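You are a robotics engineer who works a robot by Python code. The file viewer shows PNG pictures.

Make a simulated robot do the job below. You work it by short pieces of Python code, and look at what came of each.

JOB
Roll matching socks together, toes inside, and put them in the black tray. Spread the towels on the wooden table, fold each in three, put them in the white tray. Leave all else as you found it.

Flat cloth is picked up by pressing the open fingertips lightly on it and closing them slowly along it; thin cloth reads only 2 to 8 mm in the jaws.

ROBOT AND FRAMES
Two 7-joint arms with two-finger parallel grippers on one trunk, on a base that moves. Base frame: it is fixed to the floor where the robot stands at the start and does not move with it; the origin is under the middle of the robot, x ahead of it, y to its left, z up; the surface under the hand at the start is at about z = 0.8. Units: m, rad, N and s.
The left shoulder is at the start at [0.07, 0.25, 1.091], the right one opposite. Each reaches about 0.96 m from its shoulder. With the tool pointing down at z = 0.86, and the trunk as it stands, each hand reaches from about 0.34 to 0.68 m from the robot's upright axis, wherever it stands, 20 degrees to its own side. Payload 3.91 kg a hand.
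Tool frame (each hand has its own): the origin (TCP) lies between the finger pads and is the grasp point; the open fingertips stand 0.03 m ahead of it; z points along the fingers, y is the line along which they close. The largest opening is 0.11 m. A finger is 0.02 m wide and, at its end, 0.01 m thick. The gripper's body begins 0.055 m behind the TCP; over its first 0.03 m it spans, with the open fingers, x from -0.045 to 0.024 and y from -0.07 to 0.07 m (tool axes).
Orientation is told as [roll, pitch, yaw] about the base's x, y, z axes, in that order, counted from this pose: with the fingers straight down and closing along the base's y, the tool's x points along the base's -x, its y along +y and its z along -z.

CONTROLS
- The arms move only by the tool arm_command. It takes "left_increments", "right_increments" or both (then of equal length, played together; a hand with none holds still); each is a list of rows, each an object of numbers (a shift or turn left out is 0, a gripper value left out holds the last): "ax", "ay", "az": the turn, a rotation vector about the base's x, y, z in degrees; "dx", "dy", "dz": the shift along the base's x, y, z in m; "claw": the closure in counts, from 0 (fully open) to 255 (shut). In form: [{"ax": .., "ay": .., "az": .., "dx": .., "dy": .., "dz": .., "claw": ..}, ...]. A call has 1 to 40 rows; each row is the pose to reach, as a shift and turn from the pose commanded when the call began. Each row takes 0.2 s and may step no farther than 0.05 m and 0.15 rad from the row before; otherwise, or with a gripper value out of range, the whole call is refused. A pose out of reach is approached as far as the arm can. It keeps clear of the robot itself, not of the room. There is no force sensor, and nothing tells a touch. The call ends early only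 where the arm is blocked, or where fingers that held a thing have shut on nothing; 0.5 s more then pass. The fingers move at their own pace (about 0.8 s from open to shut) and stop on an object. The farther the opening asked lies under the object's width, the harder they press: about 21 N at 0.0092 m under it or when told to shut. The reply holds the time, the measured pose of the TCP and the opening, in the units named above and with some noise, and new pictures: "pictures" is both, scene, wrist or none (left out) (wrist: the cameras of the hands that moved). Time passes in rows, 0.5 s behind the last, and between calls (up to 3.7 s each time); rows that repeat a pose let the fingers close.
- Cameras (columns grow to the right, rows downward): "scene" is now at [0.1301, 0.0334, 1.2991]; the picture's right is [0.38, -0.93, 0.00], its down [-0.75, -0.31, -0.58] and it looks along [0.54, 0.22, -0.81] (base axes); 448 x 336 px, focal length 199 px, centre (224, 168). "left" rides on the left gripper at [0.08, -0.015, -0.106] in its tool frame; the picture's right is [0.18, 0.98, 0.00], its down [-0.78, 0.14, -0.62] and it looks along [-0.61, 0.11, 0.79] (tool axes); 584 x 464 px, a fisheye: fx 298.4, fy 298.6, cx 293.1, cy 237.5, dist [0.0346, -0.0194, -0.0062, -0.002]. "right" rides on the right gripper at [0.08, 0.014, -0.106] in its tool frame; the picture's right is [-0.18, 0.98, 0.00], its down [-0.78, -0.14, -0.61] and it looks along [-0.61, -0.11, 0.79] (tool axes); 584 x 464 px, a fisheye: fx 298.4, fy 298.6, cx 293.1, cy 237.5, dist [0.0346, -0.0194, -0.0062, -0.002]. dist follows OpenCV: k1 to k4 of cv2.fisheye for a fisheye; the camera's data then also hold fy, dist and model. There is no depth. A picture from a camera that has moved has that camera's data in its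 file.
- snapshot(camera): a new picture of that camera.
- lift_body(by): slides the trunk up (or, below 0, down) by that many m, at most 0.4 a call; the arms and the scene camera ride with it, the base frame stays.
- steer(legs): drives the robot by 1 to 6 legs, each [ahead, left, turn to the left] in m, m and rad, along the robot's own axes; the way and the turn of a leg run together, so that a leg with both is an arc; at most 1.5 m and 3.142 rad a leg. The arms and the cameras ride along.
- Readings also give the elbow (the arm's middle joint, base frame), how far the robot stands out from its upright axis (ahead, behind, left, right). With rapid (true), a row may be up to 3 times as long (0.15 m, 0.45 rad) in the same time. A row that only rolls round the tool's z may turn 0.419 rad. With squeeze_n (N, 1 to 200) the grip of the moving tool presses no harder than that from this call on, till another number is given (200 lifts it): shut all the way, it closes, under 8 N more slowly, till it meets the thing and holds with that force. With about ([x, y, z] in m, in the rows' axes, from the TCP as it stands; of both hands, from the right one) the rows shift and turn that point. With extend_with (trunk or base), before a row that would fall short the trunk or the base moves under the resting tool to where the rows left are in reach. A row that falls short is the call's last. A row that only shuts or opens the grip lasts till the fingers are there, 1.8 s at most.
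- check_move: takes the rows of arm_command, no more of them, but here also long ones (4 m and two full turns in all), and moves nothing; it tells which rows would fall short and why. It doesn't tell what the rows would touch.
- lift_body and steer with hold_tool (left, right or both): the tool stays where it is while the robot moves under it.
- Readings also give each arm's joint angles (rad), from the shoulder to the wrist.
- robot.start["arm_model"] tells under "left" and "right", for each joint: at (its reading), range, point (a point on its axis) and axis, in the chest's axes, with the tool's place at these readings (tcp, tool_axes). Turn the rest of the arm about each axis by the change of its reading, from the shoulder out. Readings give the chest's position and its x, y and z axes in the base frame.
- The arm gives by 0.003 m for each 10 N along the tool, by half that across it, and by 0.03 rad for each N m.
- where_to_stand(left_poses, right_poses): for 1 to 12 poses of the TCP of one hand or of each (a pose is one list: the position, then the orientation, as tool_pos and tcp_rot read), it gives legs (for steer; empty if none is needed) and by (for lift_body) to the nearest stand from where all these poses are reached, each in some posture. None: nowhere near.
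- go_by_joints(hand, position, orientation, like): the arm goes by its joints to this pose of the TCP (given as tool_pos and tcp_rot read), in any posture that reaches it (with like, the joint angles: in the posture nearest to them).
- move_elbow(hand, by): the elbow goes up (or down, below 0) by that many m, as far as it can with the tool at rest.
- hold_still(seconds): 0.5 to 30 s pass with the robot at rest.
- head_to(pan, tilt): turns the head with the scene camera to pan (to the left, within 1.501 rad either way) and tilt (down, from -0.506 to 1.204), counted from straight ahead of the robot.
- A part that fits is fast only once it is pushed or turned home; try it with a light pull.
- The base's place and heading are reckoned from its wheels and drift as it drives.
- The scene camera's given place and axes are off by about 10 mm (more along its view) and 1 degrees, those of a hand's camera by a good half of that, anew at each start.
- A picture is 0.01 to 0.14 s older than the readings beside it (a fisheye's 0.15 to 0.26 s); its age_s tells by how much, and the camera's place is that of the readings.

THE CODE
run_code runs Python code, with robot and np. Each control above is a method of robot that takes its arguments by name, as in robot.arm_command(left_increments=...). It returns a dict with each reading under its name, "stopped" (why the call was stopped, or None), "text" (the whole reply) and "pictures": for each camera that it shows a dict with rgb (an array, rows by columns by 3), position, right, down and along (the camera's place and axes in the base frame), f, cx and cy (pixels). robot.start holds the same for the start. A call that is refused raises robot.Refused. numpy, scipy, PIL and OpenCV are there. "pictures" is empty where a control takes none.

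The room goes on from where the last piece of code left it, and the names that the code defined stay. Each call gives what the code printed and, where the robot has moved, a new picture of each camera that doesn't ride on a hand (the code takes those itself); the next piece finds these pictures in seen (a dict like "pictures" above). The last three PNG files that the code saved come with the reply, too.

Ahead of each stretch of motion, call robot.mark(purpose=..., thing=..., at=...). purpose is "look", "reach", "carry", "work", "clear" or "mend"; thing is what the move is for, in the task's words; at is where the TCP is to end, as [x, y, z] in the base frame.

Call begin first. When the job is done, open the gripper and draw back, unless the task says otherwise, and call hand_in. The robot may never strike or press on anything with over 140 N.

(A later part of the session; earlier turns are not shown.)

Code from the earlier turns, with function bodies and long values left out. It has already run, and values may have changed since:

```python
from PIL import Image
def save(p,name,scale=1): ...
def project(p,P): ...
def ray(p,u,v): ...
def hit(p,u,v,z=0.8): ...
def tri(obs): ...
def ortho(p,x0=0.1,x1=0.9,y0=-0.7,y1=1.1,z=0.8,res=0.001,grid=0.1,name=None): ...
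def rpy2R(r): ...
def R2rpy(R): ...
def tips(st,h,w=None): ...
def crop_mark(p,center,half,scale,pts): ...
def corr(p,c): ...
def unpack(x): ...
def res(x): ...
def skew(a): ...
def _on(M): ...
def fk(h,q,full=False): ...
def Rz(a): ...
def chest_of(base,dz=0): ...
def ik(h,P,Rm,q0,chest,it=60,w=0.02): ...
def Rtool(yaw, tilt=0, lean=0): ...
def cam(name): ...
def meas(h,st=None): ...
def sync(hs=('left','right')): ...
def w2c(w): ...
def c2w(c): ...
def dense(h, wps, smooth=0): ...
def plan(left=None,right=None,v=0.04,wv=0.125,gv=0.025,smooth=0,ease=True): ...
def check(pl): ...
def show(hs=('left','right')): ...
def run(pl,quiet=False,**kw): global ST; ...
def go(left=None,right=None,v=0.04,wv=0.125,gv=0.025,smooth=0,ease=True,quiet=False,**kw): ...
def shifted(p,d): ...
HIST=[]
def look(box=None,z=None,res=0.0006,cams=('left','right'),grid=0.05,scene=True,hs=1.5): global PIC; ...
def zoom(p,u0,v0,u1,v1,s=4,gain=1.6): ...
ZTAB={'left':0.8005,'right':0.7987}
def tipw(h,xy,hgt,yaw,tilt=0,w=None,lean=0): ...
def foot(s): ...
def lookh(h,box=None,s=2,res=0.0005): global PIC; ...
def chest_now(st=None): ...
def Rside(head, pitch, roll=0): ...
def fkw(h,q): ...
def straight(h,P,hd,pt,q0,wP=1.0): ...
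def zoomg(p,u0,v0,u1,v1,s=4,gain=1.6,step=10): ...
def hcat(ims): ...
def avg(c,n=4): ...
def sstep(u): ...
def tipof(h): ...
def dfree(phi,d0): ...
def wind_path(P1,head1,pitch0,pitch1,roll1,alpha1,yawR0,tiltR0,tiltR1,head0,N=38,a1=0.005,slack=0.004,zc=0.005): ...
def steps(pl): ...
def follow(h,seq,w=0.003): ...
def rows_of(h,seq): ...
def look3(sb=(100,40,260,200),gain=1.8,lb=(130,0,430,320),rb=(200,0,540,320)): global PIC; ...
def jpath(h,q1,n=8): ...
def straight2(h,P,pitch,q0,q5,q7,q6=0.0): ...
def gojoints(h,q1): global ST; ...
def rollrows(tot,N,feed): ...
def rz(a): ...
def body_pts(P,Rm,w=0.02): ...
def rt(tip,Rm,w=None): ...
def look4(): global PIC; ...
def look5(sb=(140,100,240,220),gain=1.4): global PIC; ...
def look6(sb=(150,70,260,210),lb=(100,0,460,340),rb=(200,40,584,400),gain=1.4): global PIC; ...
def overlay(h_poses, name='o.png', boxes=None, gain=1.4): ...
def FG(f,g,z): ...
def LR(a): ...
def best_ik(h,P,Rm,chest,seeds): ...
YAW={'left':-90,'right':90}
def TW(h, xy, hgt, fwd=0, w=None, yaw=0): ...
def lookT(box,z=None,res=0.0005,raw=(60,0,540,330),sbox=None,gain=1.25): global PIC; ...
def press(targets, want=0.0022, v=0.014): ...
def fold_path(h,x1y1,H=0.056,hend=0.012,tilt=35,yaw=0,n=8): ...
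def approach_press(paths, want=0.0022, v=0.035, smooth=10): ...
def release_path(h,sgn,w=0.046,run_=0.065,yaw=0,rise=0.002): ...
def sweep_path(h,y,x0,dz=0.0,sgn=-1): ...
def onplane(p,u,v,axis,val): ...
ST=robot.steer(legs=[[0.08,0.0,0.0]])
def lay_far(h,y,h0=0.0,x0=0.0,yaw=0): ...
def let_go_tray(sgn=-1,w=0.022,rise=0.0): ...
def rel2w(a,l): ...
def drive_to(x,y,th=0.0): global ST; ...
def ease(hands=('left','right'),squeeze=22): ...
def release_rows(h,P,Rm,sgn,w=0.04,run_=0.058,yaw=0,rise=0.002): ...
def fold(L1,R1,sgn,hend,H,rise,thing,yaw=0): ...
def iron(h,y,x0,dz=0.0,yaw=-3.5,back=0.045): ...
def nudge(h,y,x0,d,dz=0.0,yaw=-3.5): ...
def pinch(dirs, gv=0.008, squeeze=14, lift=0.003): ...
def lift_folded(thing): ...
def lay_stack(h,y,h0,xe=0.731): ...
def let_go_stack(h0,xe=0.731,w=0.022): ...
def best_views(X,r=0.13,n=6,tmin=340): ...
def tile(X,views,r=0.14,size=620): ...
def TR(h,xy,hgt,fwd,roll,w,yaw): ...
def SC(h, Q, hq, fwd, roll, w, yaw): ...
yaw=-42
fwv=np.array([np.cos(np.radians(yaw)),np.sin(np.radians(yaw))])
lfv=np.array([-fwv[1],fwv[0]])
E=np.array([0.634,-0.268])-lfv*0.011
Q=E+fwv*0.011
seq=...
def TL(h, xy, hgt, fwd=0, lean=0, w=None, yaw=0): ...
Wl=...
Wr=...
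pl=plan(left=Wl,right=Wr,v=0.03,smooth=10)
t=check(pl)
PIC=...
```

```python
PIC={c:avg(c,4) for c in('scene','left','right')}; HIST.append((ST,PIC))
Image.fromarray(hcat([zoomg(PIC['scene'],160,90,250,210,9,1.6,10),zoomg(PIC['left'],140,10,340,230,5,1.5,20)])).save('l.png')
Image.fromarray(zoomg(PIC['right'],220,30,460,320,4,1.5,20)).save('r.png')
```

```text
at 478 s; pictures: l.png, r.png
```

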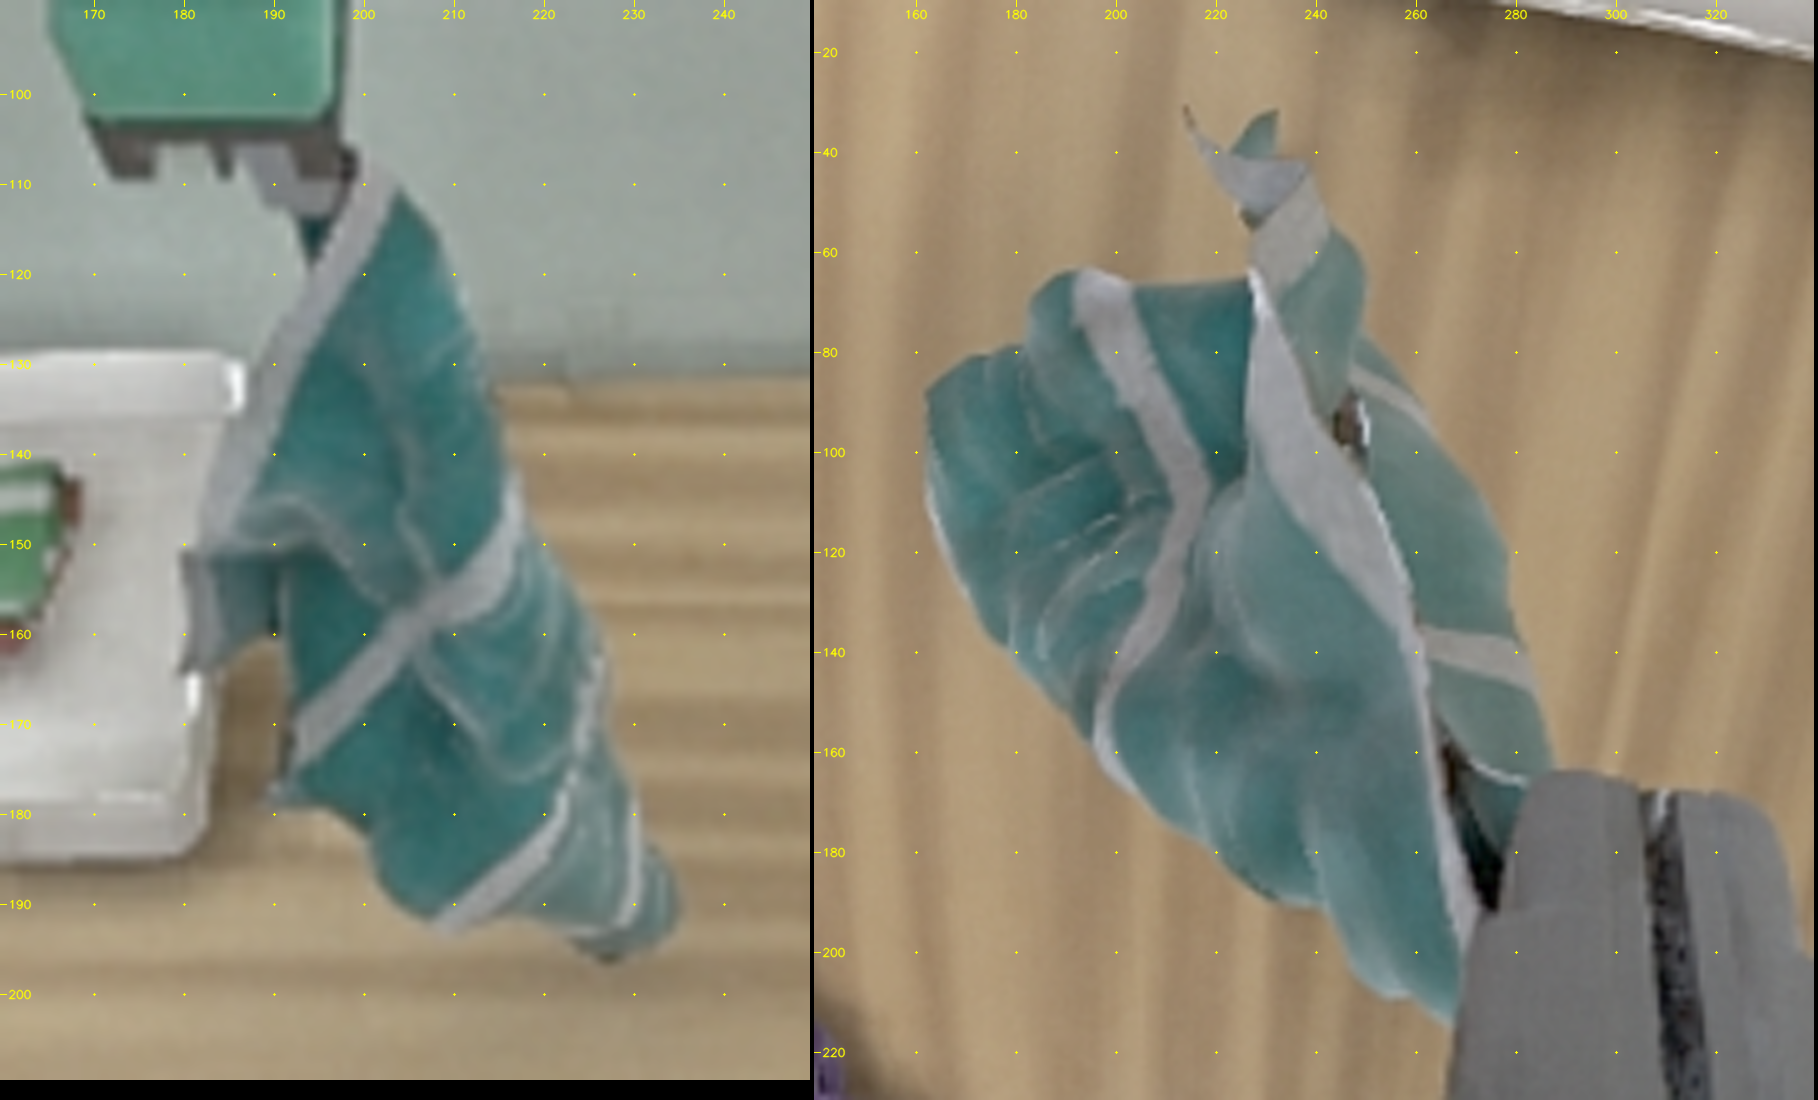

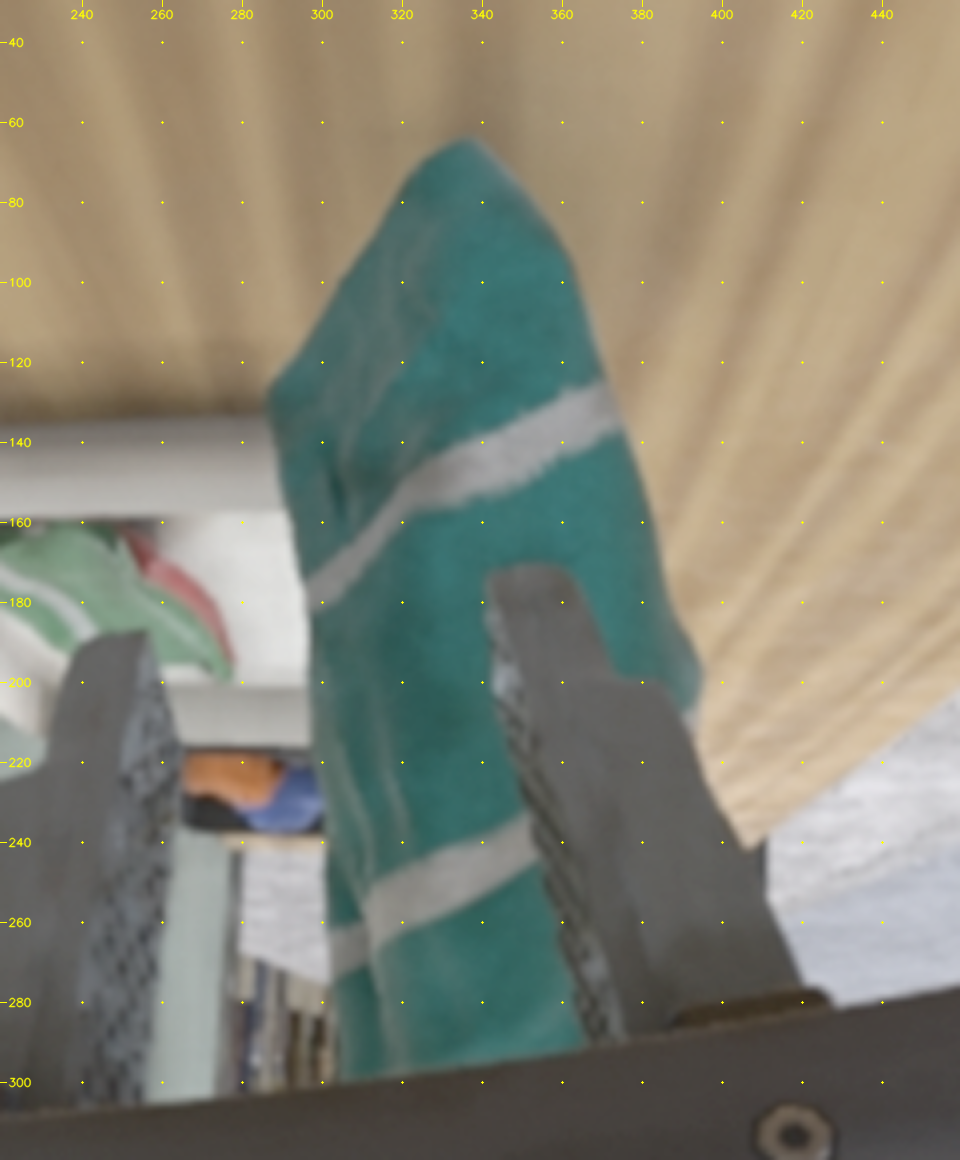

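```python
S=PIC['scene']; L=PIC['left']
def epi(L,uv,S,zs):
    for z in zs:
        X=hit(L,*uv,z); print('   ',uv,X.round(3),project(S,X).round(1))
epi(L,(213.5,31),S,(0.96,0.98,1.0,1.02,1.04))
epi(L,(231,32),S,(0.94,0.96,0.98,1.0,1.02))
epi(L,(238.5,42),S,(1.0,1.02,1.04,1.06))
epi(L,(222,41),S,(1.0,1.02,1.04,1.06))
epi(L,(228,64),S,(1.04,1.06,1.08,1.1))
epi(L,(193,64),S,(0.96,0.98,1.0,1.02))
print(tipof('left'),project(S,tipof('left')))
```

```text
(213.5, 31) [ 0.53  -0.135  0.96 ] [184.5 176.1]
    (213.5, 31) [ 0.527 -0.135  0.98 ] [183.3 173.3]
    (213.5, 31) [ 0.525 -0.135  1.   ] [182.  170.3]
    (213.5, 31) [ 0.522 -0.135  1.02 ] [180.7 167.1]
    (213.5, 31) [ 0.519 -0.135  1.04 ] [179.2 163.8]
    (231, 32) [ 0.555 -0.136  0.94 ] [186.3 173.5]
    (231, 32) [ 0.551 -0.135  0.96 ] [185.2 171. ]
    (231, 32) [ 0.547 -0.135  0.98 ] [184.  168.3]
    (231, 32) [ 0.543 -0.135  1.   ] [182.7 165.5]
    (231, 32) [ 0.539 -0.135  1.02 ] [181.4 162.6]
    (238.5, 42) [ 0.553 -0.146  1.   ] [186.4 163.2]
    (238.5, 42) [ 0.548 -0.145  1.02 ] [184.9 160.3]
    (238.5, 42) [ 0.543 -0.144  1.04 ] [183.4 157.3]
    (238.5, 42) [ 0.539 -0.143  1.06 ] [181.7 154. ]
    (222, 41) [ 0.535 -0.146  1.   ] [185.8 167.6]
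    (222, 41) [ 0.531 -0.145  1.02 ] [184.3 164.6]
    (222, 41) [ 0.528 -0.144  1.04 ] [182.8 161.4]
    (222, 41) [ 0.524 -0.143  1.06 ] [181.1 157.9]
    (228, 64) [ 0.536 -0.166  1.04 ] [190.6 159.2]
    (228, 64) [ 0.532 -0.164  1.06 ] [188.7 155.8]
    (228, 64) [ 0.527 -0.162  1.08 ] [186.6 152.3]
    (228, 64) [ 0.523 -0.159  1.1  ] [184.4 148.5]
    (193, 64) [ 0.51  -0.176  0.96 ] [196.5 181.3]
    (193, 64) [ 0.508 -0.174  0.98 ] [195.  178.3]
    (193, 64) [ 0.506 -0.172  1.   ] [193.3 175.1]
    (193, 64) [ 0.504 -0.169  1.02 ] [191.6 171.7]
[ 0.54 -0.2   1.22] [194.42  106.343]
at 478 s; pictures: none, as the robot has not moved
```

```python
C=np.array([0.520,-0.135,1.035])
Rg=Rtool(0,0,48)
W=[rt((0.48,-0.37,1.035),Rtool(72,-6,44),0.04),rt((0.425,-0.26,1.055),Rtool(38,0,46),0.04),rt((0.44,-0.16,1.065),Rtool(10,0,48),0.04),rt(C+[-0.035,0,0.02],Rg,0.04)]
pl=plan(right=W,v=0.035,smooth=10); print(check(pl)[:700],len(pl['right']))
print(check(plan(right=W+[rt(C+[0.02,-0.003,-0.003],Rg,0.04)],v=0.035))[:700])
print(ST['text'][-1500:])
```

```text
every row is in reach 14
every row is in reach
time: 474.6
left_tool_pos: [0.5292, -0.1991, 1.2486]
left_tcp_rot: [0.386, -0.002, -1.574]
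left_gripper_width: 0.0019
left_joint angles: [1.761, 0.538, -1.396, 2.053, 1.452, -1.716, -0.068]
left_elbow: [0.4321, 0.167, 1.3619]
right_tool_pos: [0.5463, -0.4302, 1.0406]
right_tcp_rot: [-0.234, -0.719, 1.726]
right_gripper_width: 0.0397
right_joint angles: [1.482, 1.0, -1.761, 1.979, 1.843, -0.682, -0.894]
right_elbow: [0.302, -0.8448, 1.2671]
left joints allow a turn about the tool's z of: [2.793, -3.142]
right joints allow a turn about the tool's z of: [4.538, -2.094]
trunk travel left (down, up): [-0.726, 0.214]
robot x, y, heading: [0.0072, -0.2623, -0.016]
stands out: [0.6, 0.29, 0.51, 0.65]
chest position: [0.0137, -0.2659, 1.291]
chest axes: [[0.9999, -0.0144, -0.0038], [0.0144, 0.9999, 0.0007], [0.0038, -0.0008, 1.0]]
head pan, tilt: [0.0, 0.951]
at 478 s; pictures: scene
```

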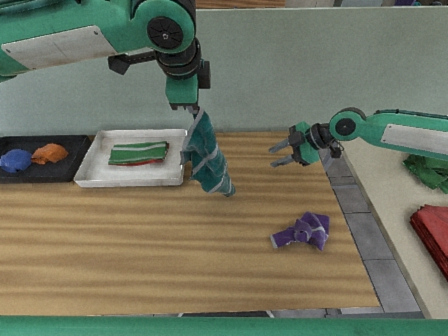

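```python
robot.mark(purpose='reach',thing='teal towel',at=[0.515,-0.138,1.052])
run(pl)
PIC={c:avg(c,3) for c in('scene','left','right')}; HIST.append((ST,PIC))
Image.fromarray(hcat([zoomg(PIC['left'],140,0,340,200,4,1.5,20),zoomg(PIC['right'],200,60,460,320,4,1.5,20)])).save('l.png')
print(project(PIC['right'],C))
```

```text
right [ 0.463 -0.133  1.075] err [0.    0.002 0.   ] rot err 0.005 w 0.0397 q [ 1.18 -0.06 -1.55  1.97  0.38 -2.    1.7 ]
[298.374 178.149]
at 482 s; pictures: scene, l.png
```

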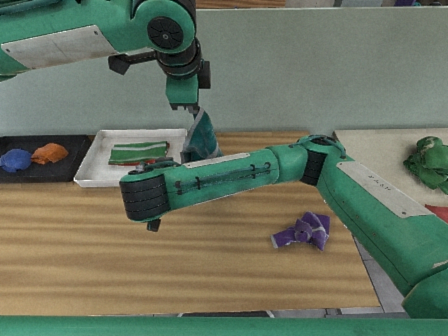

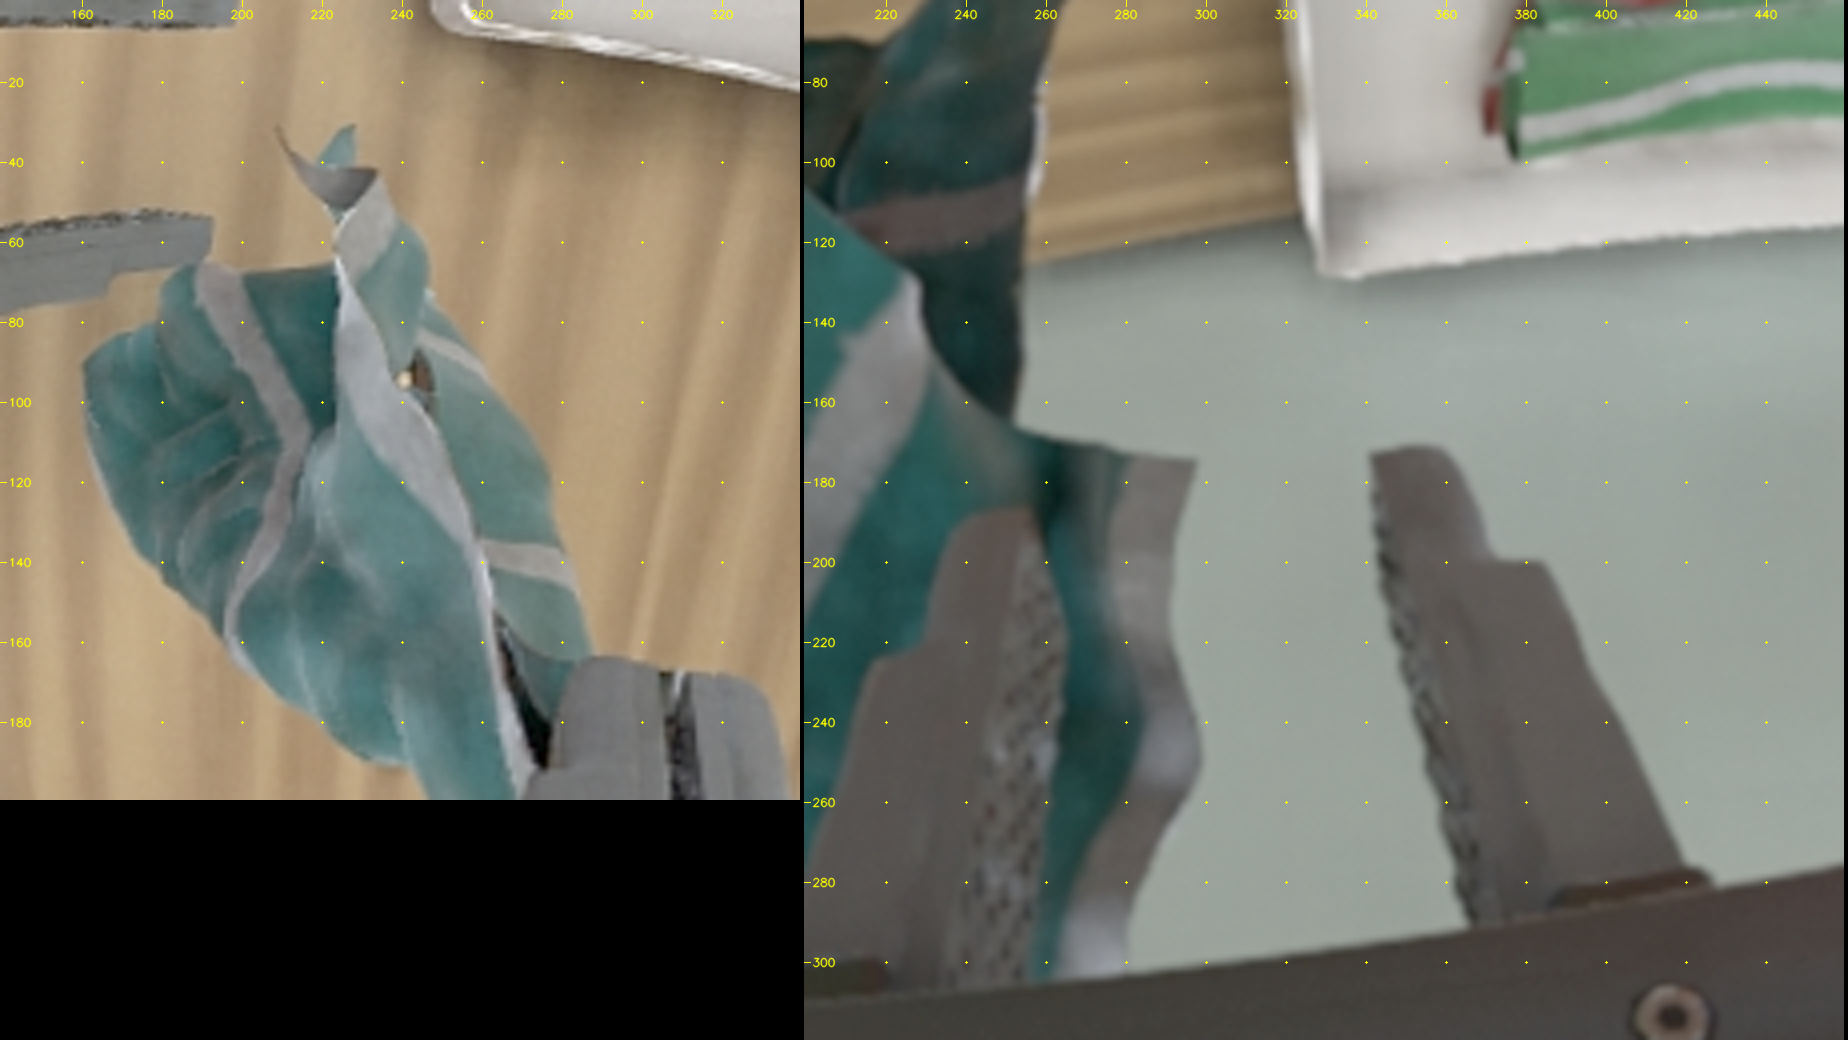

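```python
PIC={c:avg(c,3) for c in('left','right')}
L=PIC['left']; R=PIC['right']; P,Rm=meas('right'); w=ST['right_gripper_width']
for sy in(-1,1):
    for x in(-0.01,0.01):
        X=P+Rm@np.array([x,sy*w/2,0.03]); print(sy,x,X.round(3),project(L,X).round(1),project(R,X).round(1))
Image.fromarray(hcat([zoomg(L,160,0,260,100,9,1.5,10),zoomg(R,220,140,360,280,7,1.7,20)])).save('l.png')
for n,o in(('C',[(L,209,31),(R,298,174.5)]),('fold',[(L,233.5,42),(R,299,250)])):
    X,e=tri(o); print(n,X.round(4),np.round(e,4),(Rm.T@(X-P)).round(4))
```

```text
-1 -0.01 [ 0.492 -0.153  1.063] [184.6  53.1] [266.5 220.7]
-1 0.01 [ 0.479 -0.153  1.048] [168.6  52. ] [256.8 187.5]
1 -0.01 [ 0.492 -0.113  1.063] [188.7   7.9] [342.3 208.6]
1 0.01 [ 0.479 -0.113  1.048] [172.    8.9] [338.1 173.6]
C [ 0.515 -0.134  1.034] [0.001 0.001] [-0.004 -0.001  0.066]
fold [ 0.53  -0.141  1.079] [0. 0.] [-0.047 -0.009  0.047]
at 482 s; pictures: l.png
```

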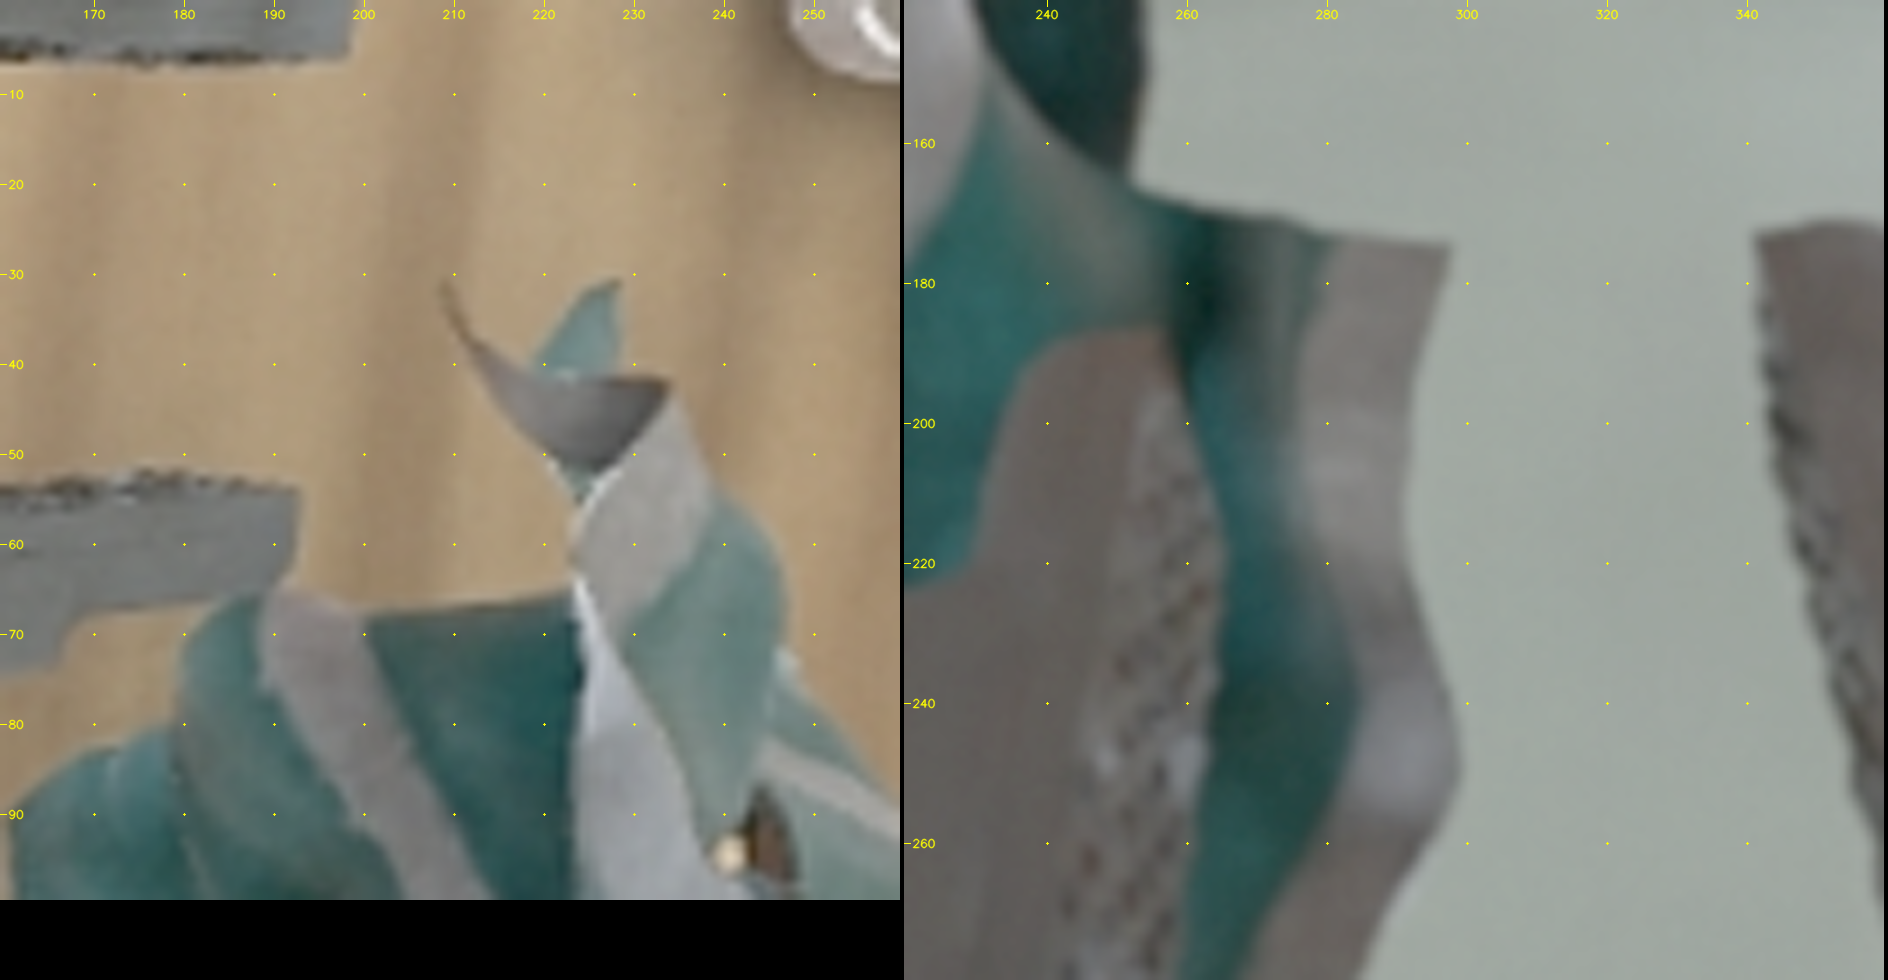

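```python
off=np.array([-8.5,0])
pts={}
for n,o in(('C',[(L,209-8.5,31),(R,298,174.5)]),('hem1',[(L,213-8.5,38),(R,292,197)]),('fold',[(L,233.5-8,42),(R,299,250)]),('long',[(L,221.5-8.3,52),(R,262,169)])):
    X,e=tri(o); pts[n]=X; print(n,X.round(4),np.round(e,4),(Rm.T@(X-P)).round(4))
for yaw_,lean_ in((0,60),(-15,60),(-25,60),(-35,60),(-25,50),(-15,70)):
    Rg=Rtool(yaw_,0,lean_); t=check(plan(right=[rt(pts['C']+[0.012,-0.01,0.008],Rg,0.04)])); print(yaw_,lean_,t[:250])
print([j['range'] for j in robot.start['arm_model']['right']['joints']] if 'joints' in robot.start['arm_model']['right'] else robot.start['arm_model']['right'].keys())
```

```text
C [ 0.507 -0.134  1.037] [0. 0.] [-0.001 -0.001  0.058]
hem1 [ 0.51  -0.14   1.048] [0. 0.] [-0.011 -0.007  0.052]
fold [ 0.523 -0.141  1.079] [0. 0.] [-0.043 -0.008  0.042]
long [ 0.522 -0.156  1.024] [0.001 0.001] [-0.002 -0.023  0.078]
0 60 every row is in reach
-15 60 every row is in reach
-25 60 every row is in reach
-35 60 right hand would fall short: row 7 (row 7: the arm would meet the other arm; short by 0.004 m and 0.07 rad; the last pose is in reach with the trunk moved by 0.05 m; with extend_with the robot looks for a place from which the rows are in reach)
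-25 50 every row is in reach
-15 70 every row is in reach
dict_keys(['at', 'range', 'point', 'axis', 'slides', 'tcp', 'tool_axes'])
at 482 s; pictures: scene
```

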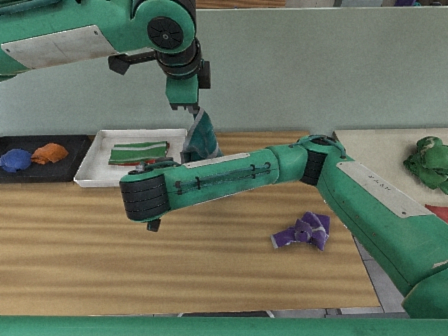

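```python
Rg=Rtool(-22,0,60); T=np.array([0.523,-0.150,1.040])
pl=plan(right=[rt(T-Rg[:,2]*0.035+Rg[:,1]*0.002,Rg,0.035),rt(T,Rg,0.032)],v=0.014,wv=0.1,smooth=4); t=check(pl); print(t[:200],len(pl['right']))
if 'every row is in reach' in t:
    run(pl)
    PIC={c:avg(c,2) for c in('left','right')}
    Image.fromarray(hcat([zoomg(PIC['left'],160,0,280,120,8,1.5,10),zoomg(PIC['right'],220,130,380,290,6,1.7,20)])).save('l.png')
```

```text
every row is in reach 8
right [ 0.499 -0.139  1.055] err [-0.     0.001  0.   ] rot err 0.004 w 0.0307 q [ 1.61 -0.26 -1.96  1.73  0.83 -1.95  2.37]
at 485 s; pictures: scene, l.png
```

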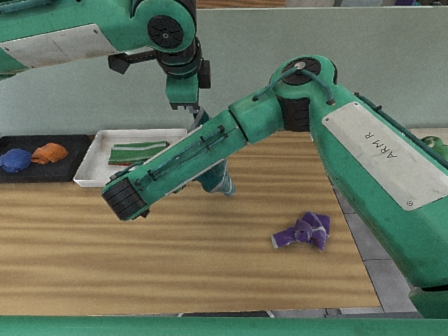

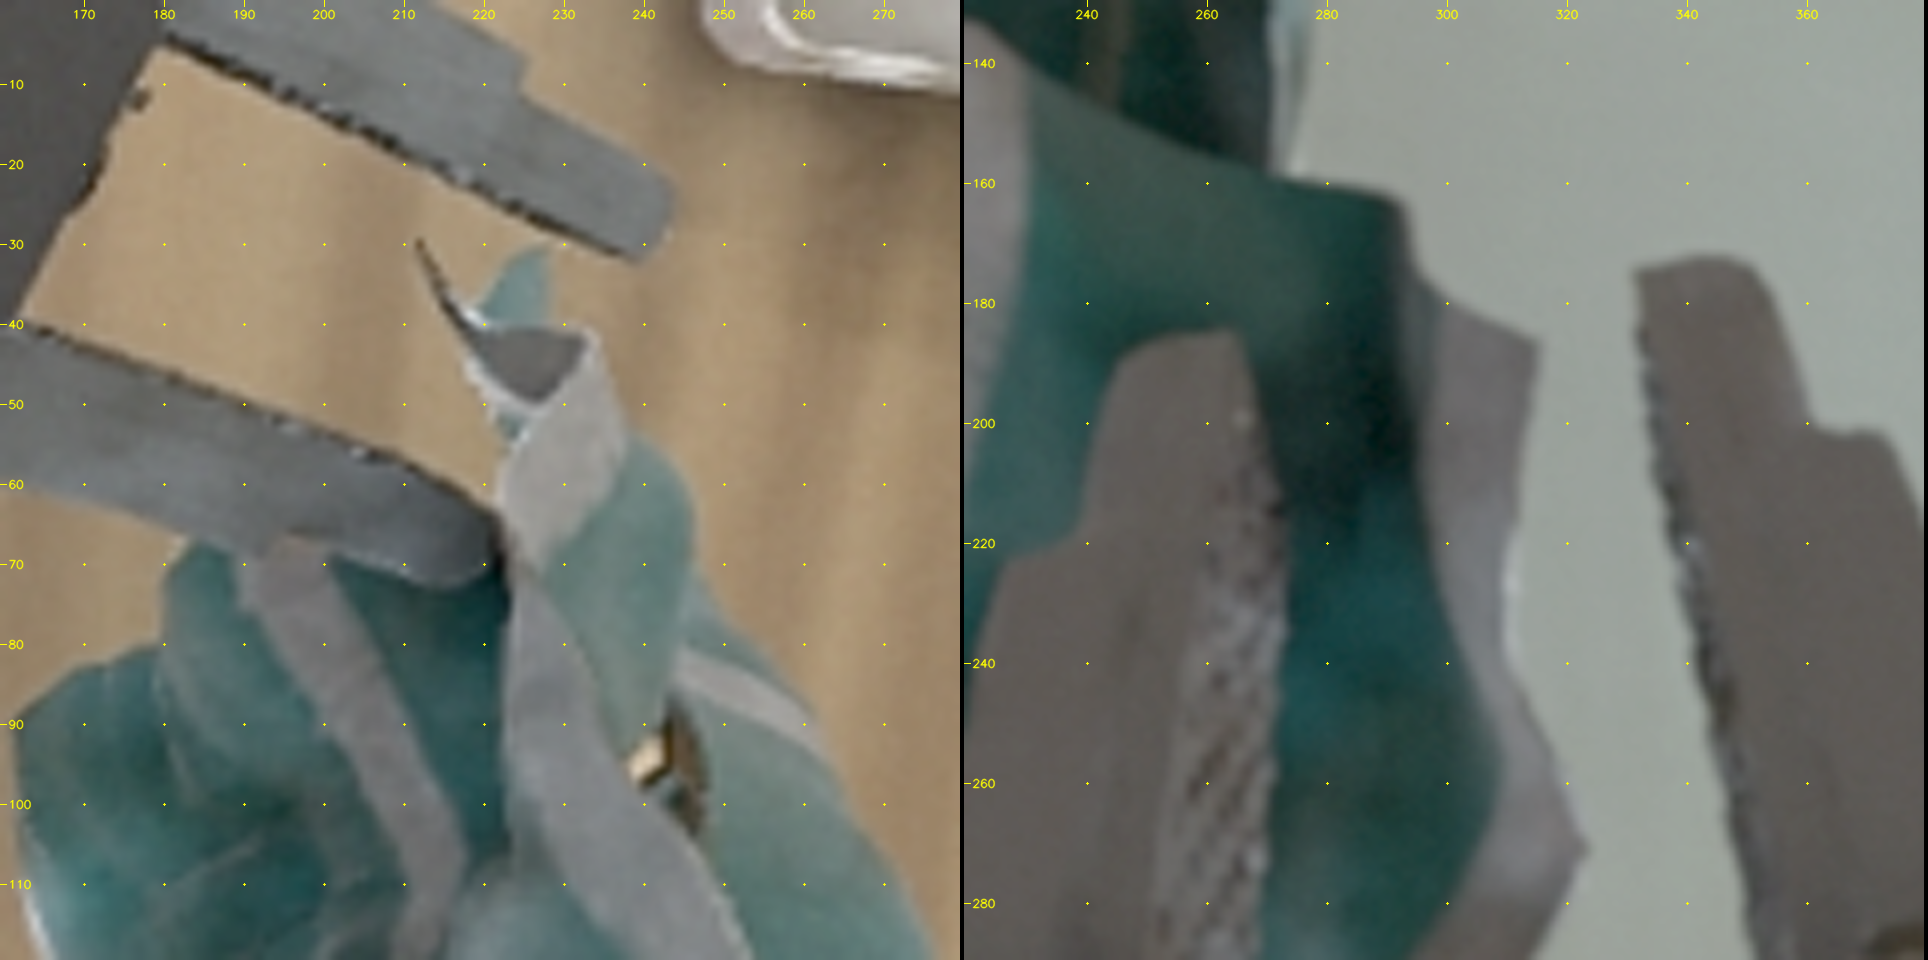

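```python
seq=[rt(T+Rg[:,1]*a+Rg[:,2]*b,Rg,w) for a,b,w in((0.002,0.001,0.021),(0.004,0.003,0.010),(0.004,0.003,0.0),(0.004,0.003,0.0))]
run({'right':seq},squeeze_n=14)
PIC={c:avg(c,2) for c in('left','right')}
Image.fromarray(hcat([zoomg(PIC['left'],160,0,280,120,8,1.5,10),zoomg(PIC['right'],220,130,380,290,6,1.7,20)])).save('l2.png')
```

```text
right [ 0.502 -0.137  1.054] err [-0.001  0.     0.   ] rot err 0.005 w 0.0019 q [ 1.61 -0.27 -1.96  1.72  0.82 -1.95  2.36]
at 487 s; pictures: scene, l2.png
```

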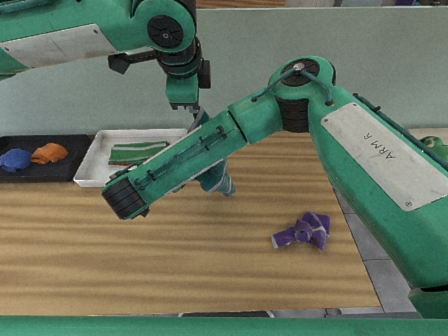

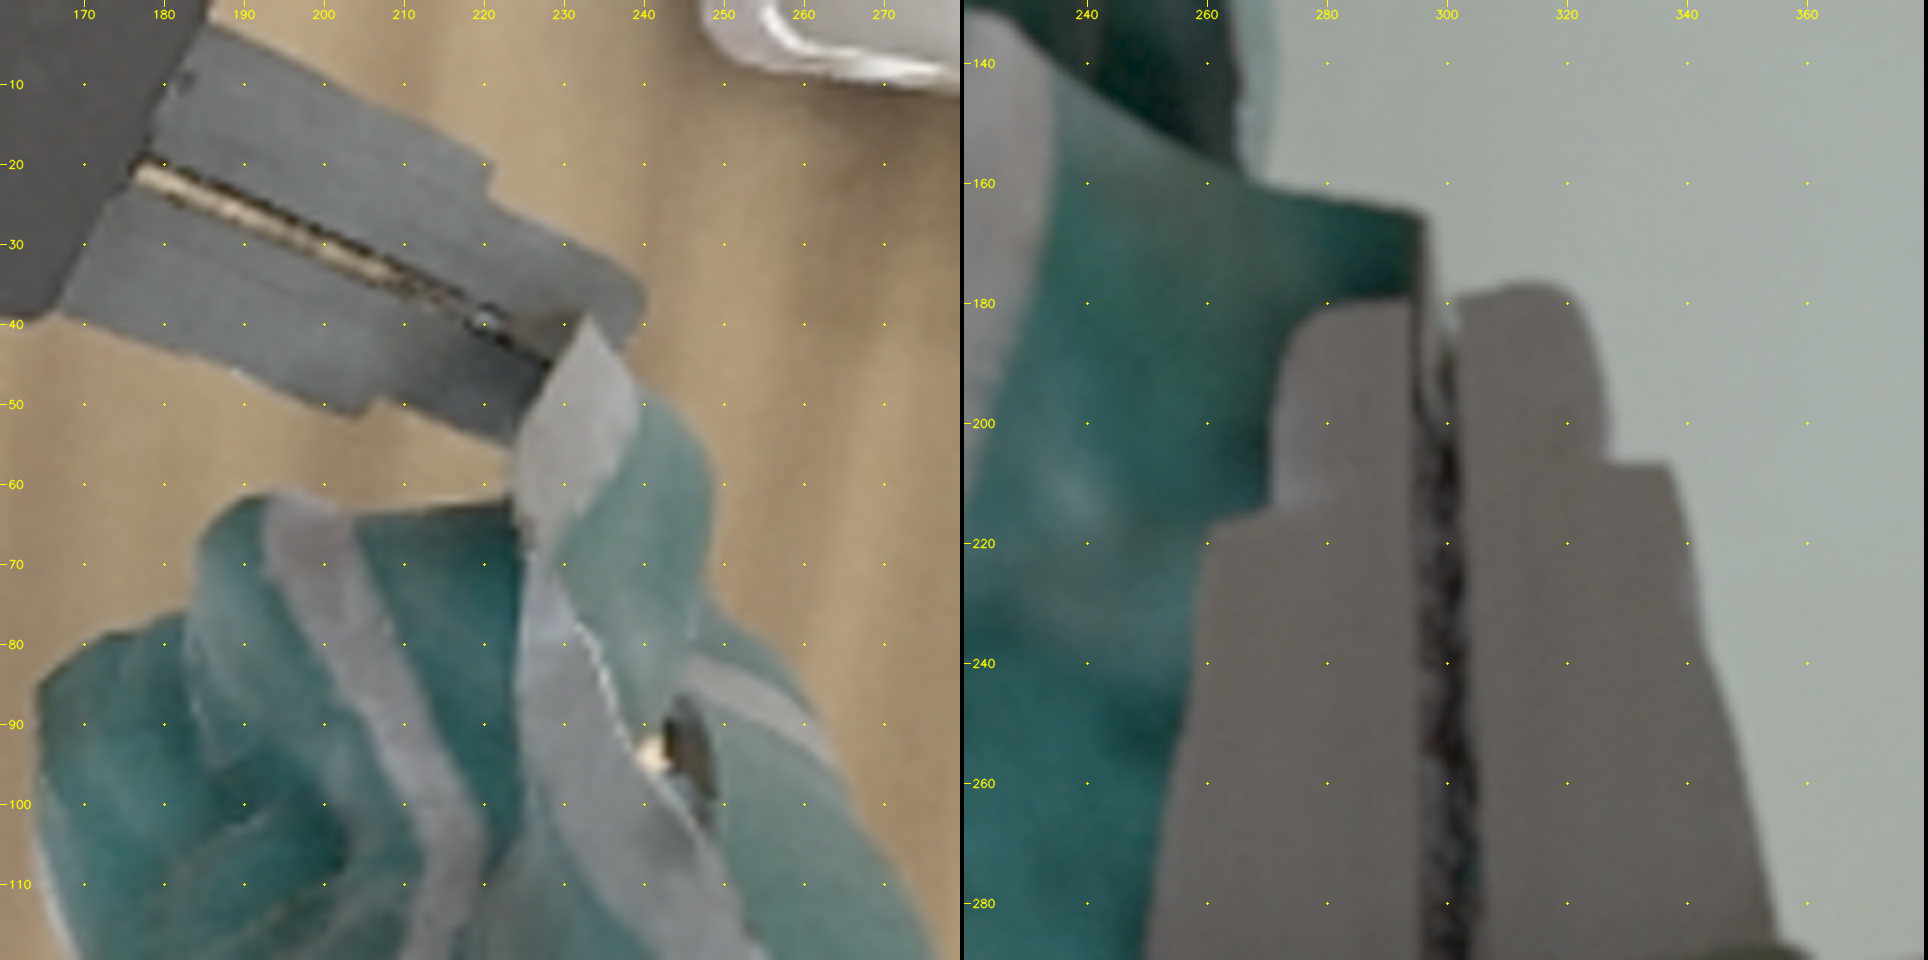

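```python
zl=ZTAB['left']; zr=ZTAB['right']
Wl=[TW('left',(0.57,-0.18),1.22-zl,22,0.0),TW('left',(0.61,-0.158),1.215-zl,22,0.0),TW('left',(0.65,-0.145),1.205-zl,22,0.0),TW('left',(0.68,-0.14),0.39,22,0.0)]
Wr=[rt((0.485,-0.175,1.06),Rtool(5,0,52),0.0),rt((0.52,-0.26,1.10),Rtool(42,-5,38),0.0),rt((0.605,-0.328,1.155),Rtool(75,-14,18),0.0),TW('right',(0.672,-0.357),0.39,22,0.0)]
pl=plan(left=Wl,right=Wr,v=0.03,wv=0.12,smooth=10); t=check(pl); print(t[:400],len(pl['left']))
tp=lambda s:s[0]+0.03*s[1][:,2]
print([round(float(np.linalg.norm(tp(a)-tp(b))),3) for a,b in zip(pl['left'],pl['right'])])
if 'every row is in reach' in t:
    robot.mark(purpose='work',thing='teal towel',at=[0.66,-0.357,1.217])
    run(pl)
```

```text
every row is in reach 20
[0.187, 0.182, 0.179, 0.179, 0.177, 0.174, 0.171, 0.169, 0.17, 0.173, 0.175, 0.176, 0.176, 0.179, 0.185, 0.191, 0.198, 0.204, 0.212, 0.217]
left [ 0.669 -0.139  1.218] err [0.    0.001 0.   ] rot err 0.004 w 0.0019 q [ 1.68  0.59 -1.44  1.72  1.34 -1.58 -0.45]
right [ 0.661 -0.356  1.217] err [0.    0.001 0.   ] rot err 0.003 w 0.0019 q [ 2.18  0.38 -2.13  1.69  1.75 -1.08 -0.38]
at 492 s; pictures: scene
```

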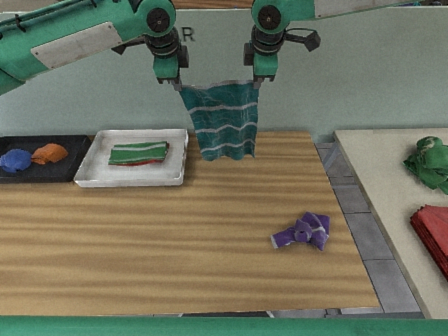

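```python
PIC={c:avg(c,3) for c in('scene','left','right')}; HIST.append((ST,PIC))
Image.fromarray(zoomg(PIC['scene'],150,60,310,210,7,1.5,10)).save('s.png')
Image.fromarray(hcat([zoomg(PIC[c],60,0,540,330,2,1.4,40) for c in('left','right')])).save('h.png')
```

```text
at 494 s; pictures: s.png, h.png
```

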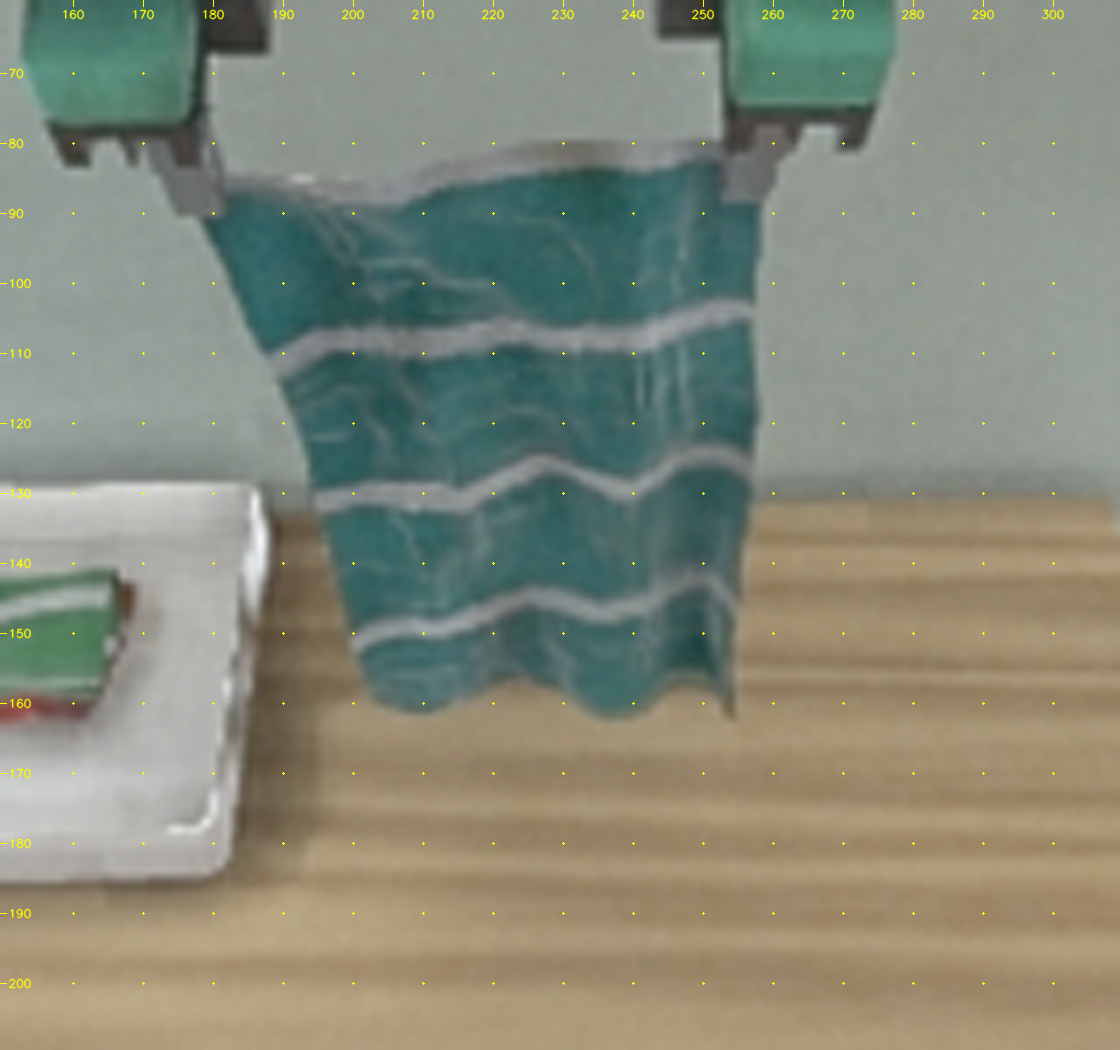

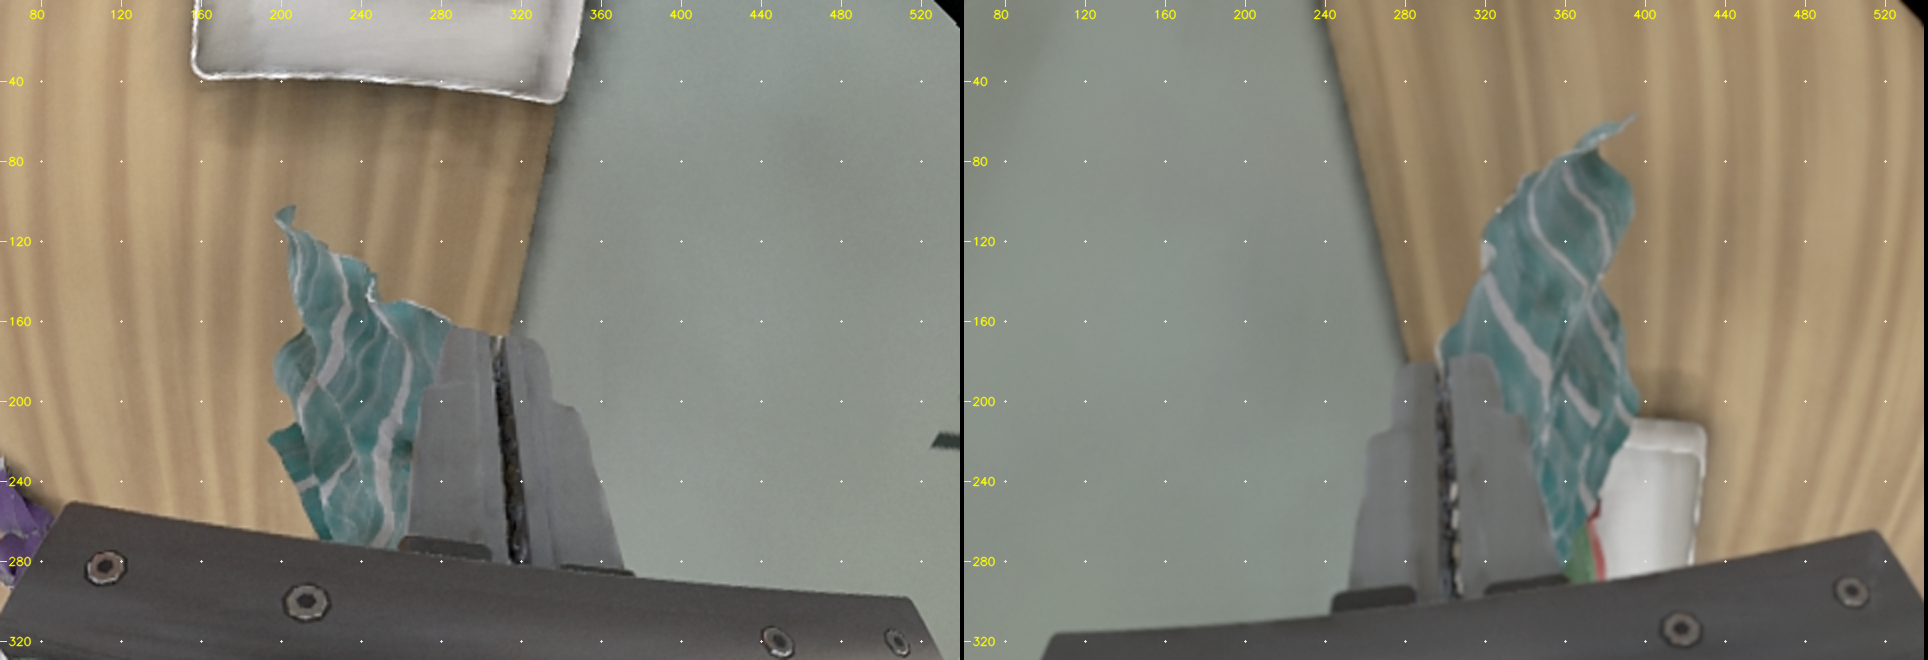

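```python
def laydown(h,y,dx=0.0,xe=0.345):
    return [TW(h,(0.745+dx,y),0.365,26,0.0),TW(h,(0.715+dx,y),0.315,30,0.0),TW(h,(0.63+dx,y),0.22,36,0.0),TW(h,(0.51+dx,y),0.115,40,0.0),TW(h,(0.41+dx,y),0.045,38,0.0),TW(h,(xe+dx,y),0.012,34,0.0)]
pl=plan(left=laydown('left',-0.134,0.004),right=laydown('right',-0.358,-0.004),v=0.03,smooth=10); t=check(pl); print(t[:500],len(pl['left']))
ext={h:pl[h]+[TW(h,(0.31,tp(pl[h][-1])[1]),0.02,26,0.03)] for h in pl}; print(check(ext)[:500])
```

```text
every row is in reach 22
every row is in reach
at 494 s; pictures: scene
```

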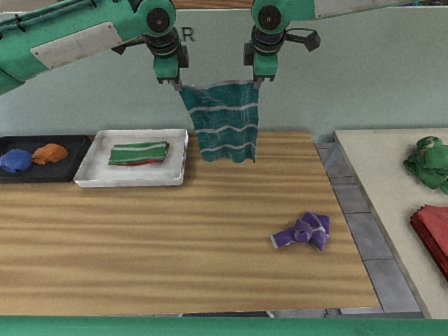

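```python
robot.mark(purpose='work',thing='teal towel',at=[0.324,-0.358,0.835])
run(pl)
lookT((0.27,0.77,-0.42,-0.09),res=0.00055,raw=(60,0,580,330))
Image.fromarray(zoomg(PIC['scene'],150,140,310,290,7,1.5,10)).save('s.png')
```

```text
left [ 0.332 -0.134  0.838] err [-0.  0.  0.] rot err 0.002 w 0.0019 q [ 0.88  0.66 -2.03  2.32 -0.01 -1.61  0.37]
right [ 0.323 -0.357  0.836] err [-0.001  0.001 -0.   ] rot err 0.000 w 0.0019 q [ 1.12  0.36 -2.29  2.26  0.18 -1.65  0.68]
at 499 s; pictures: scene, o.png, s.png
```

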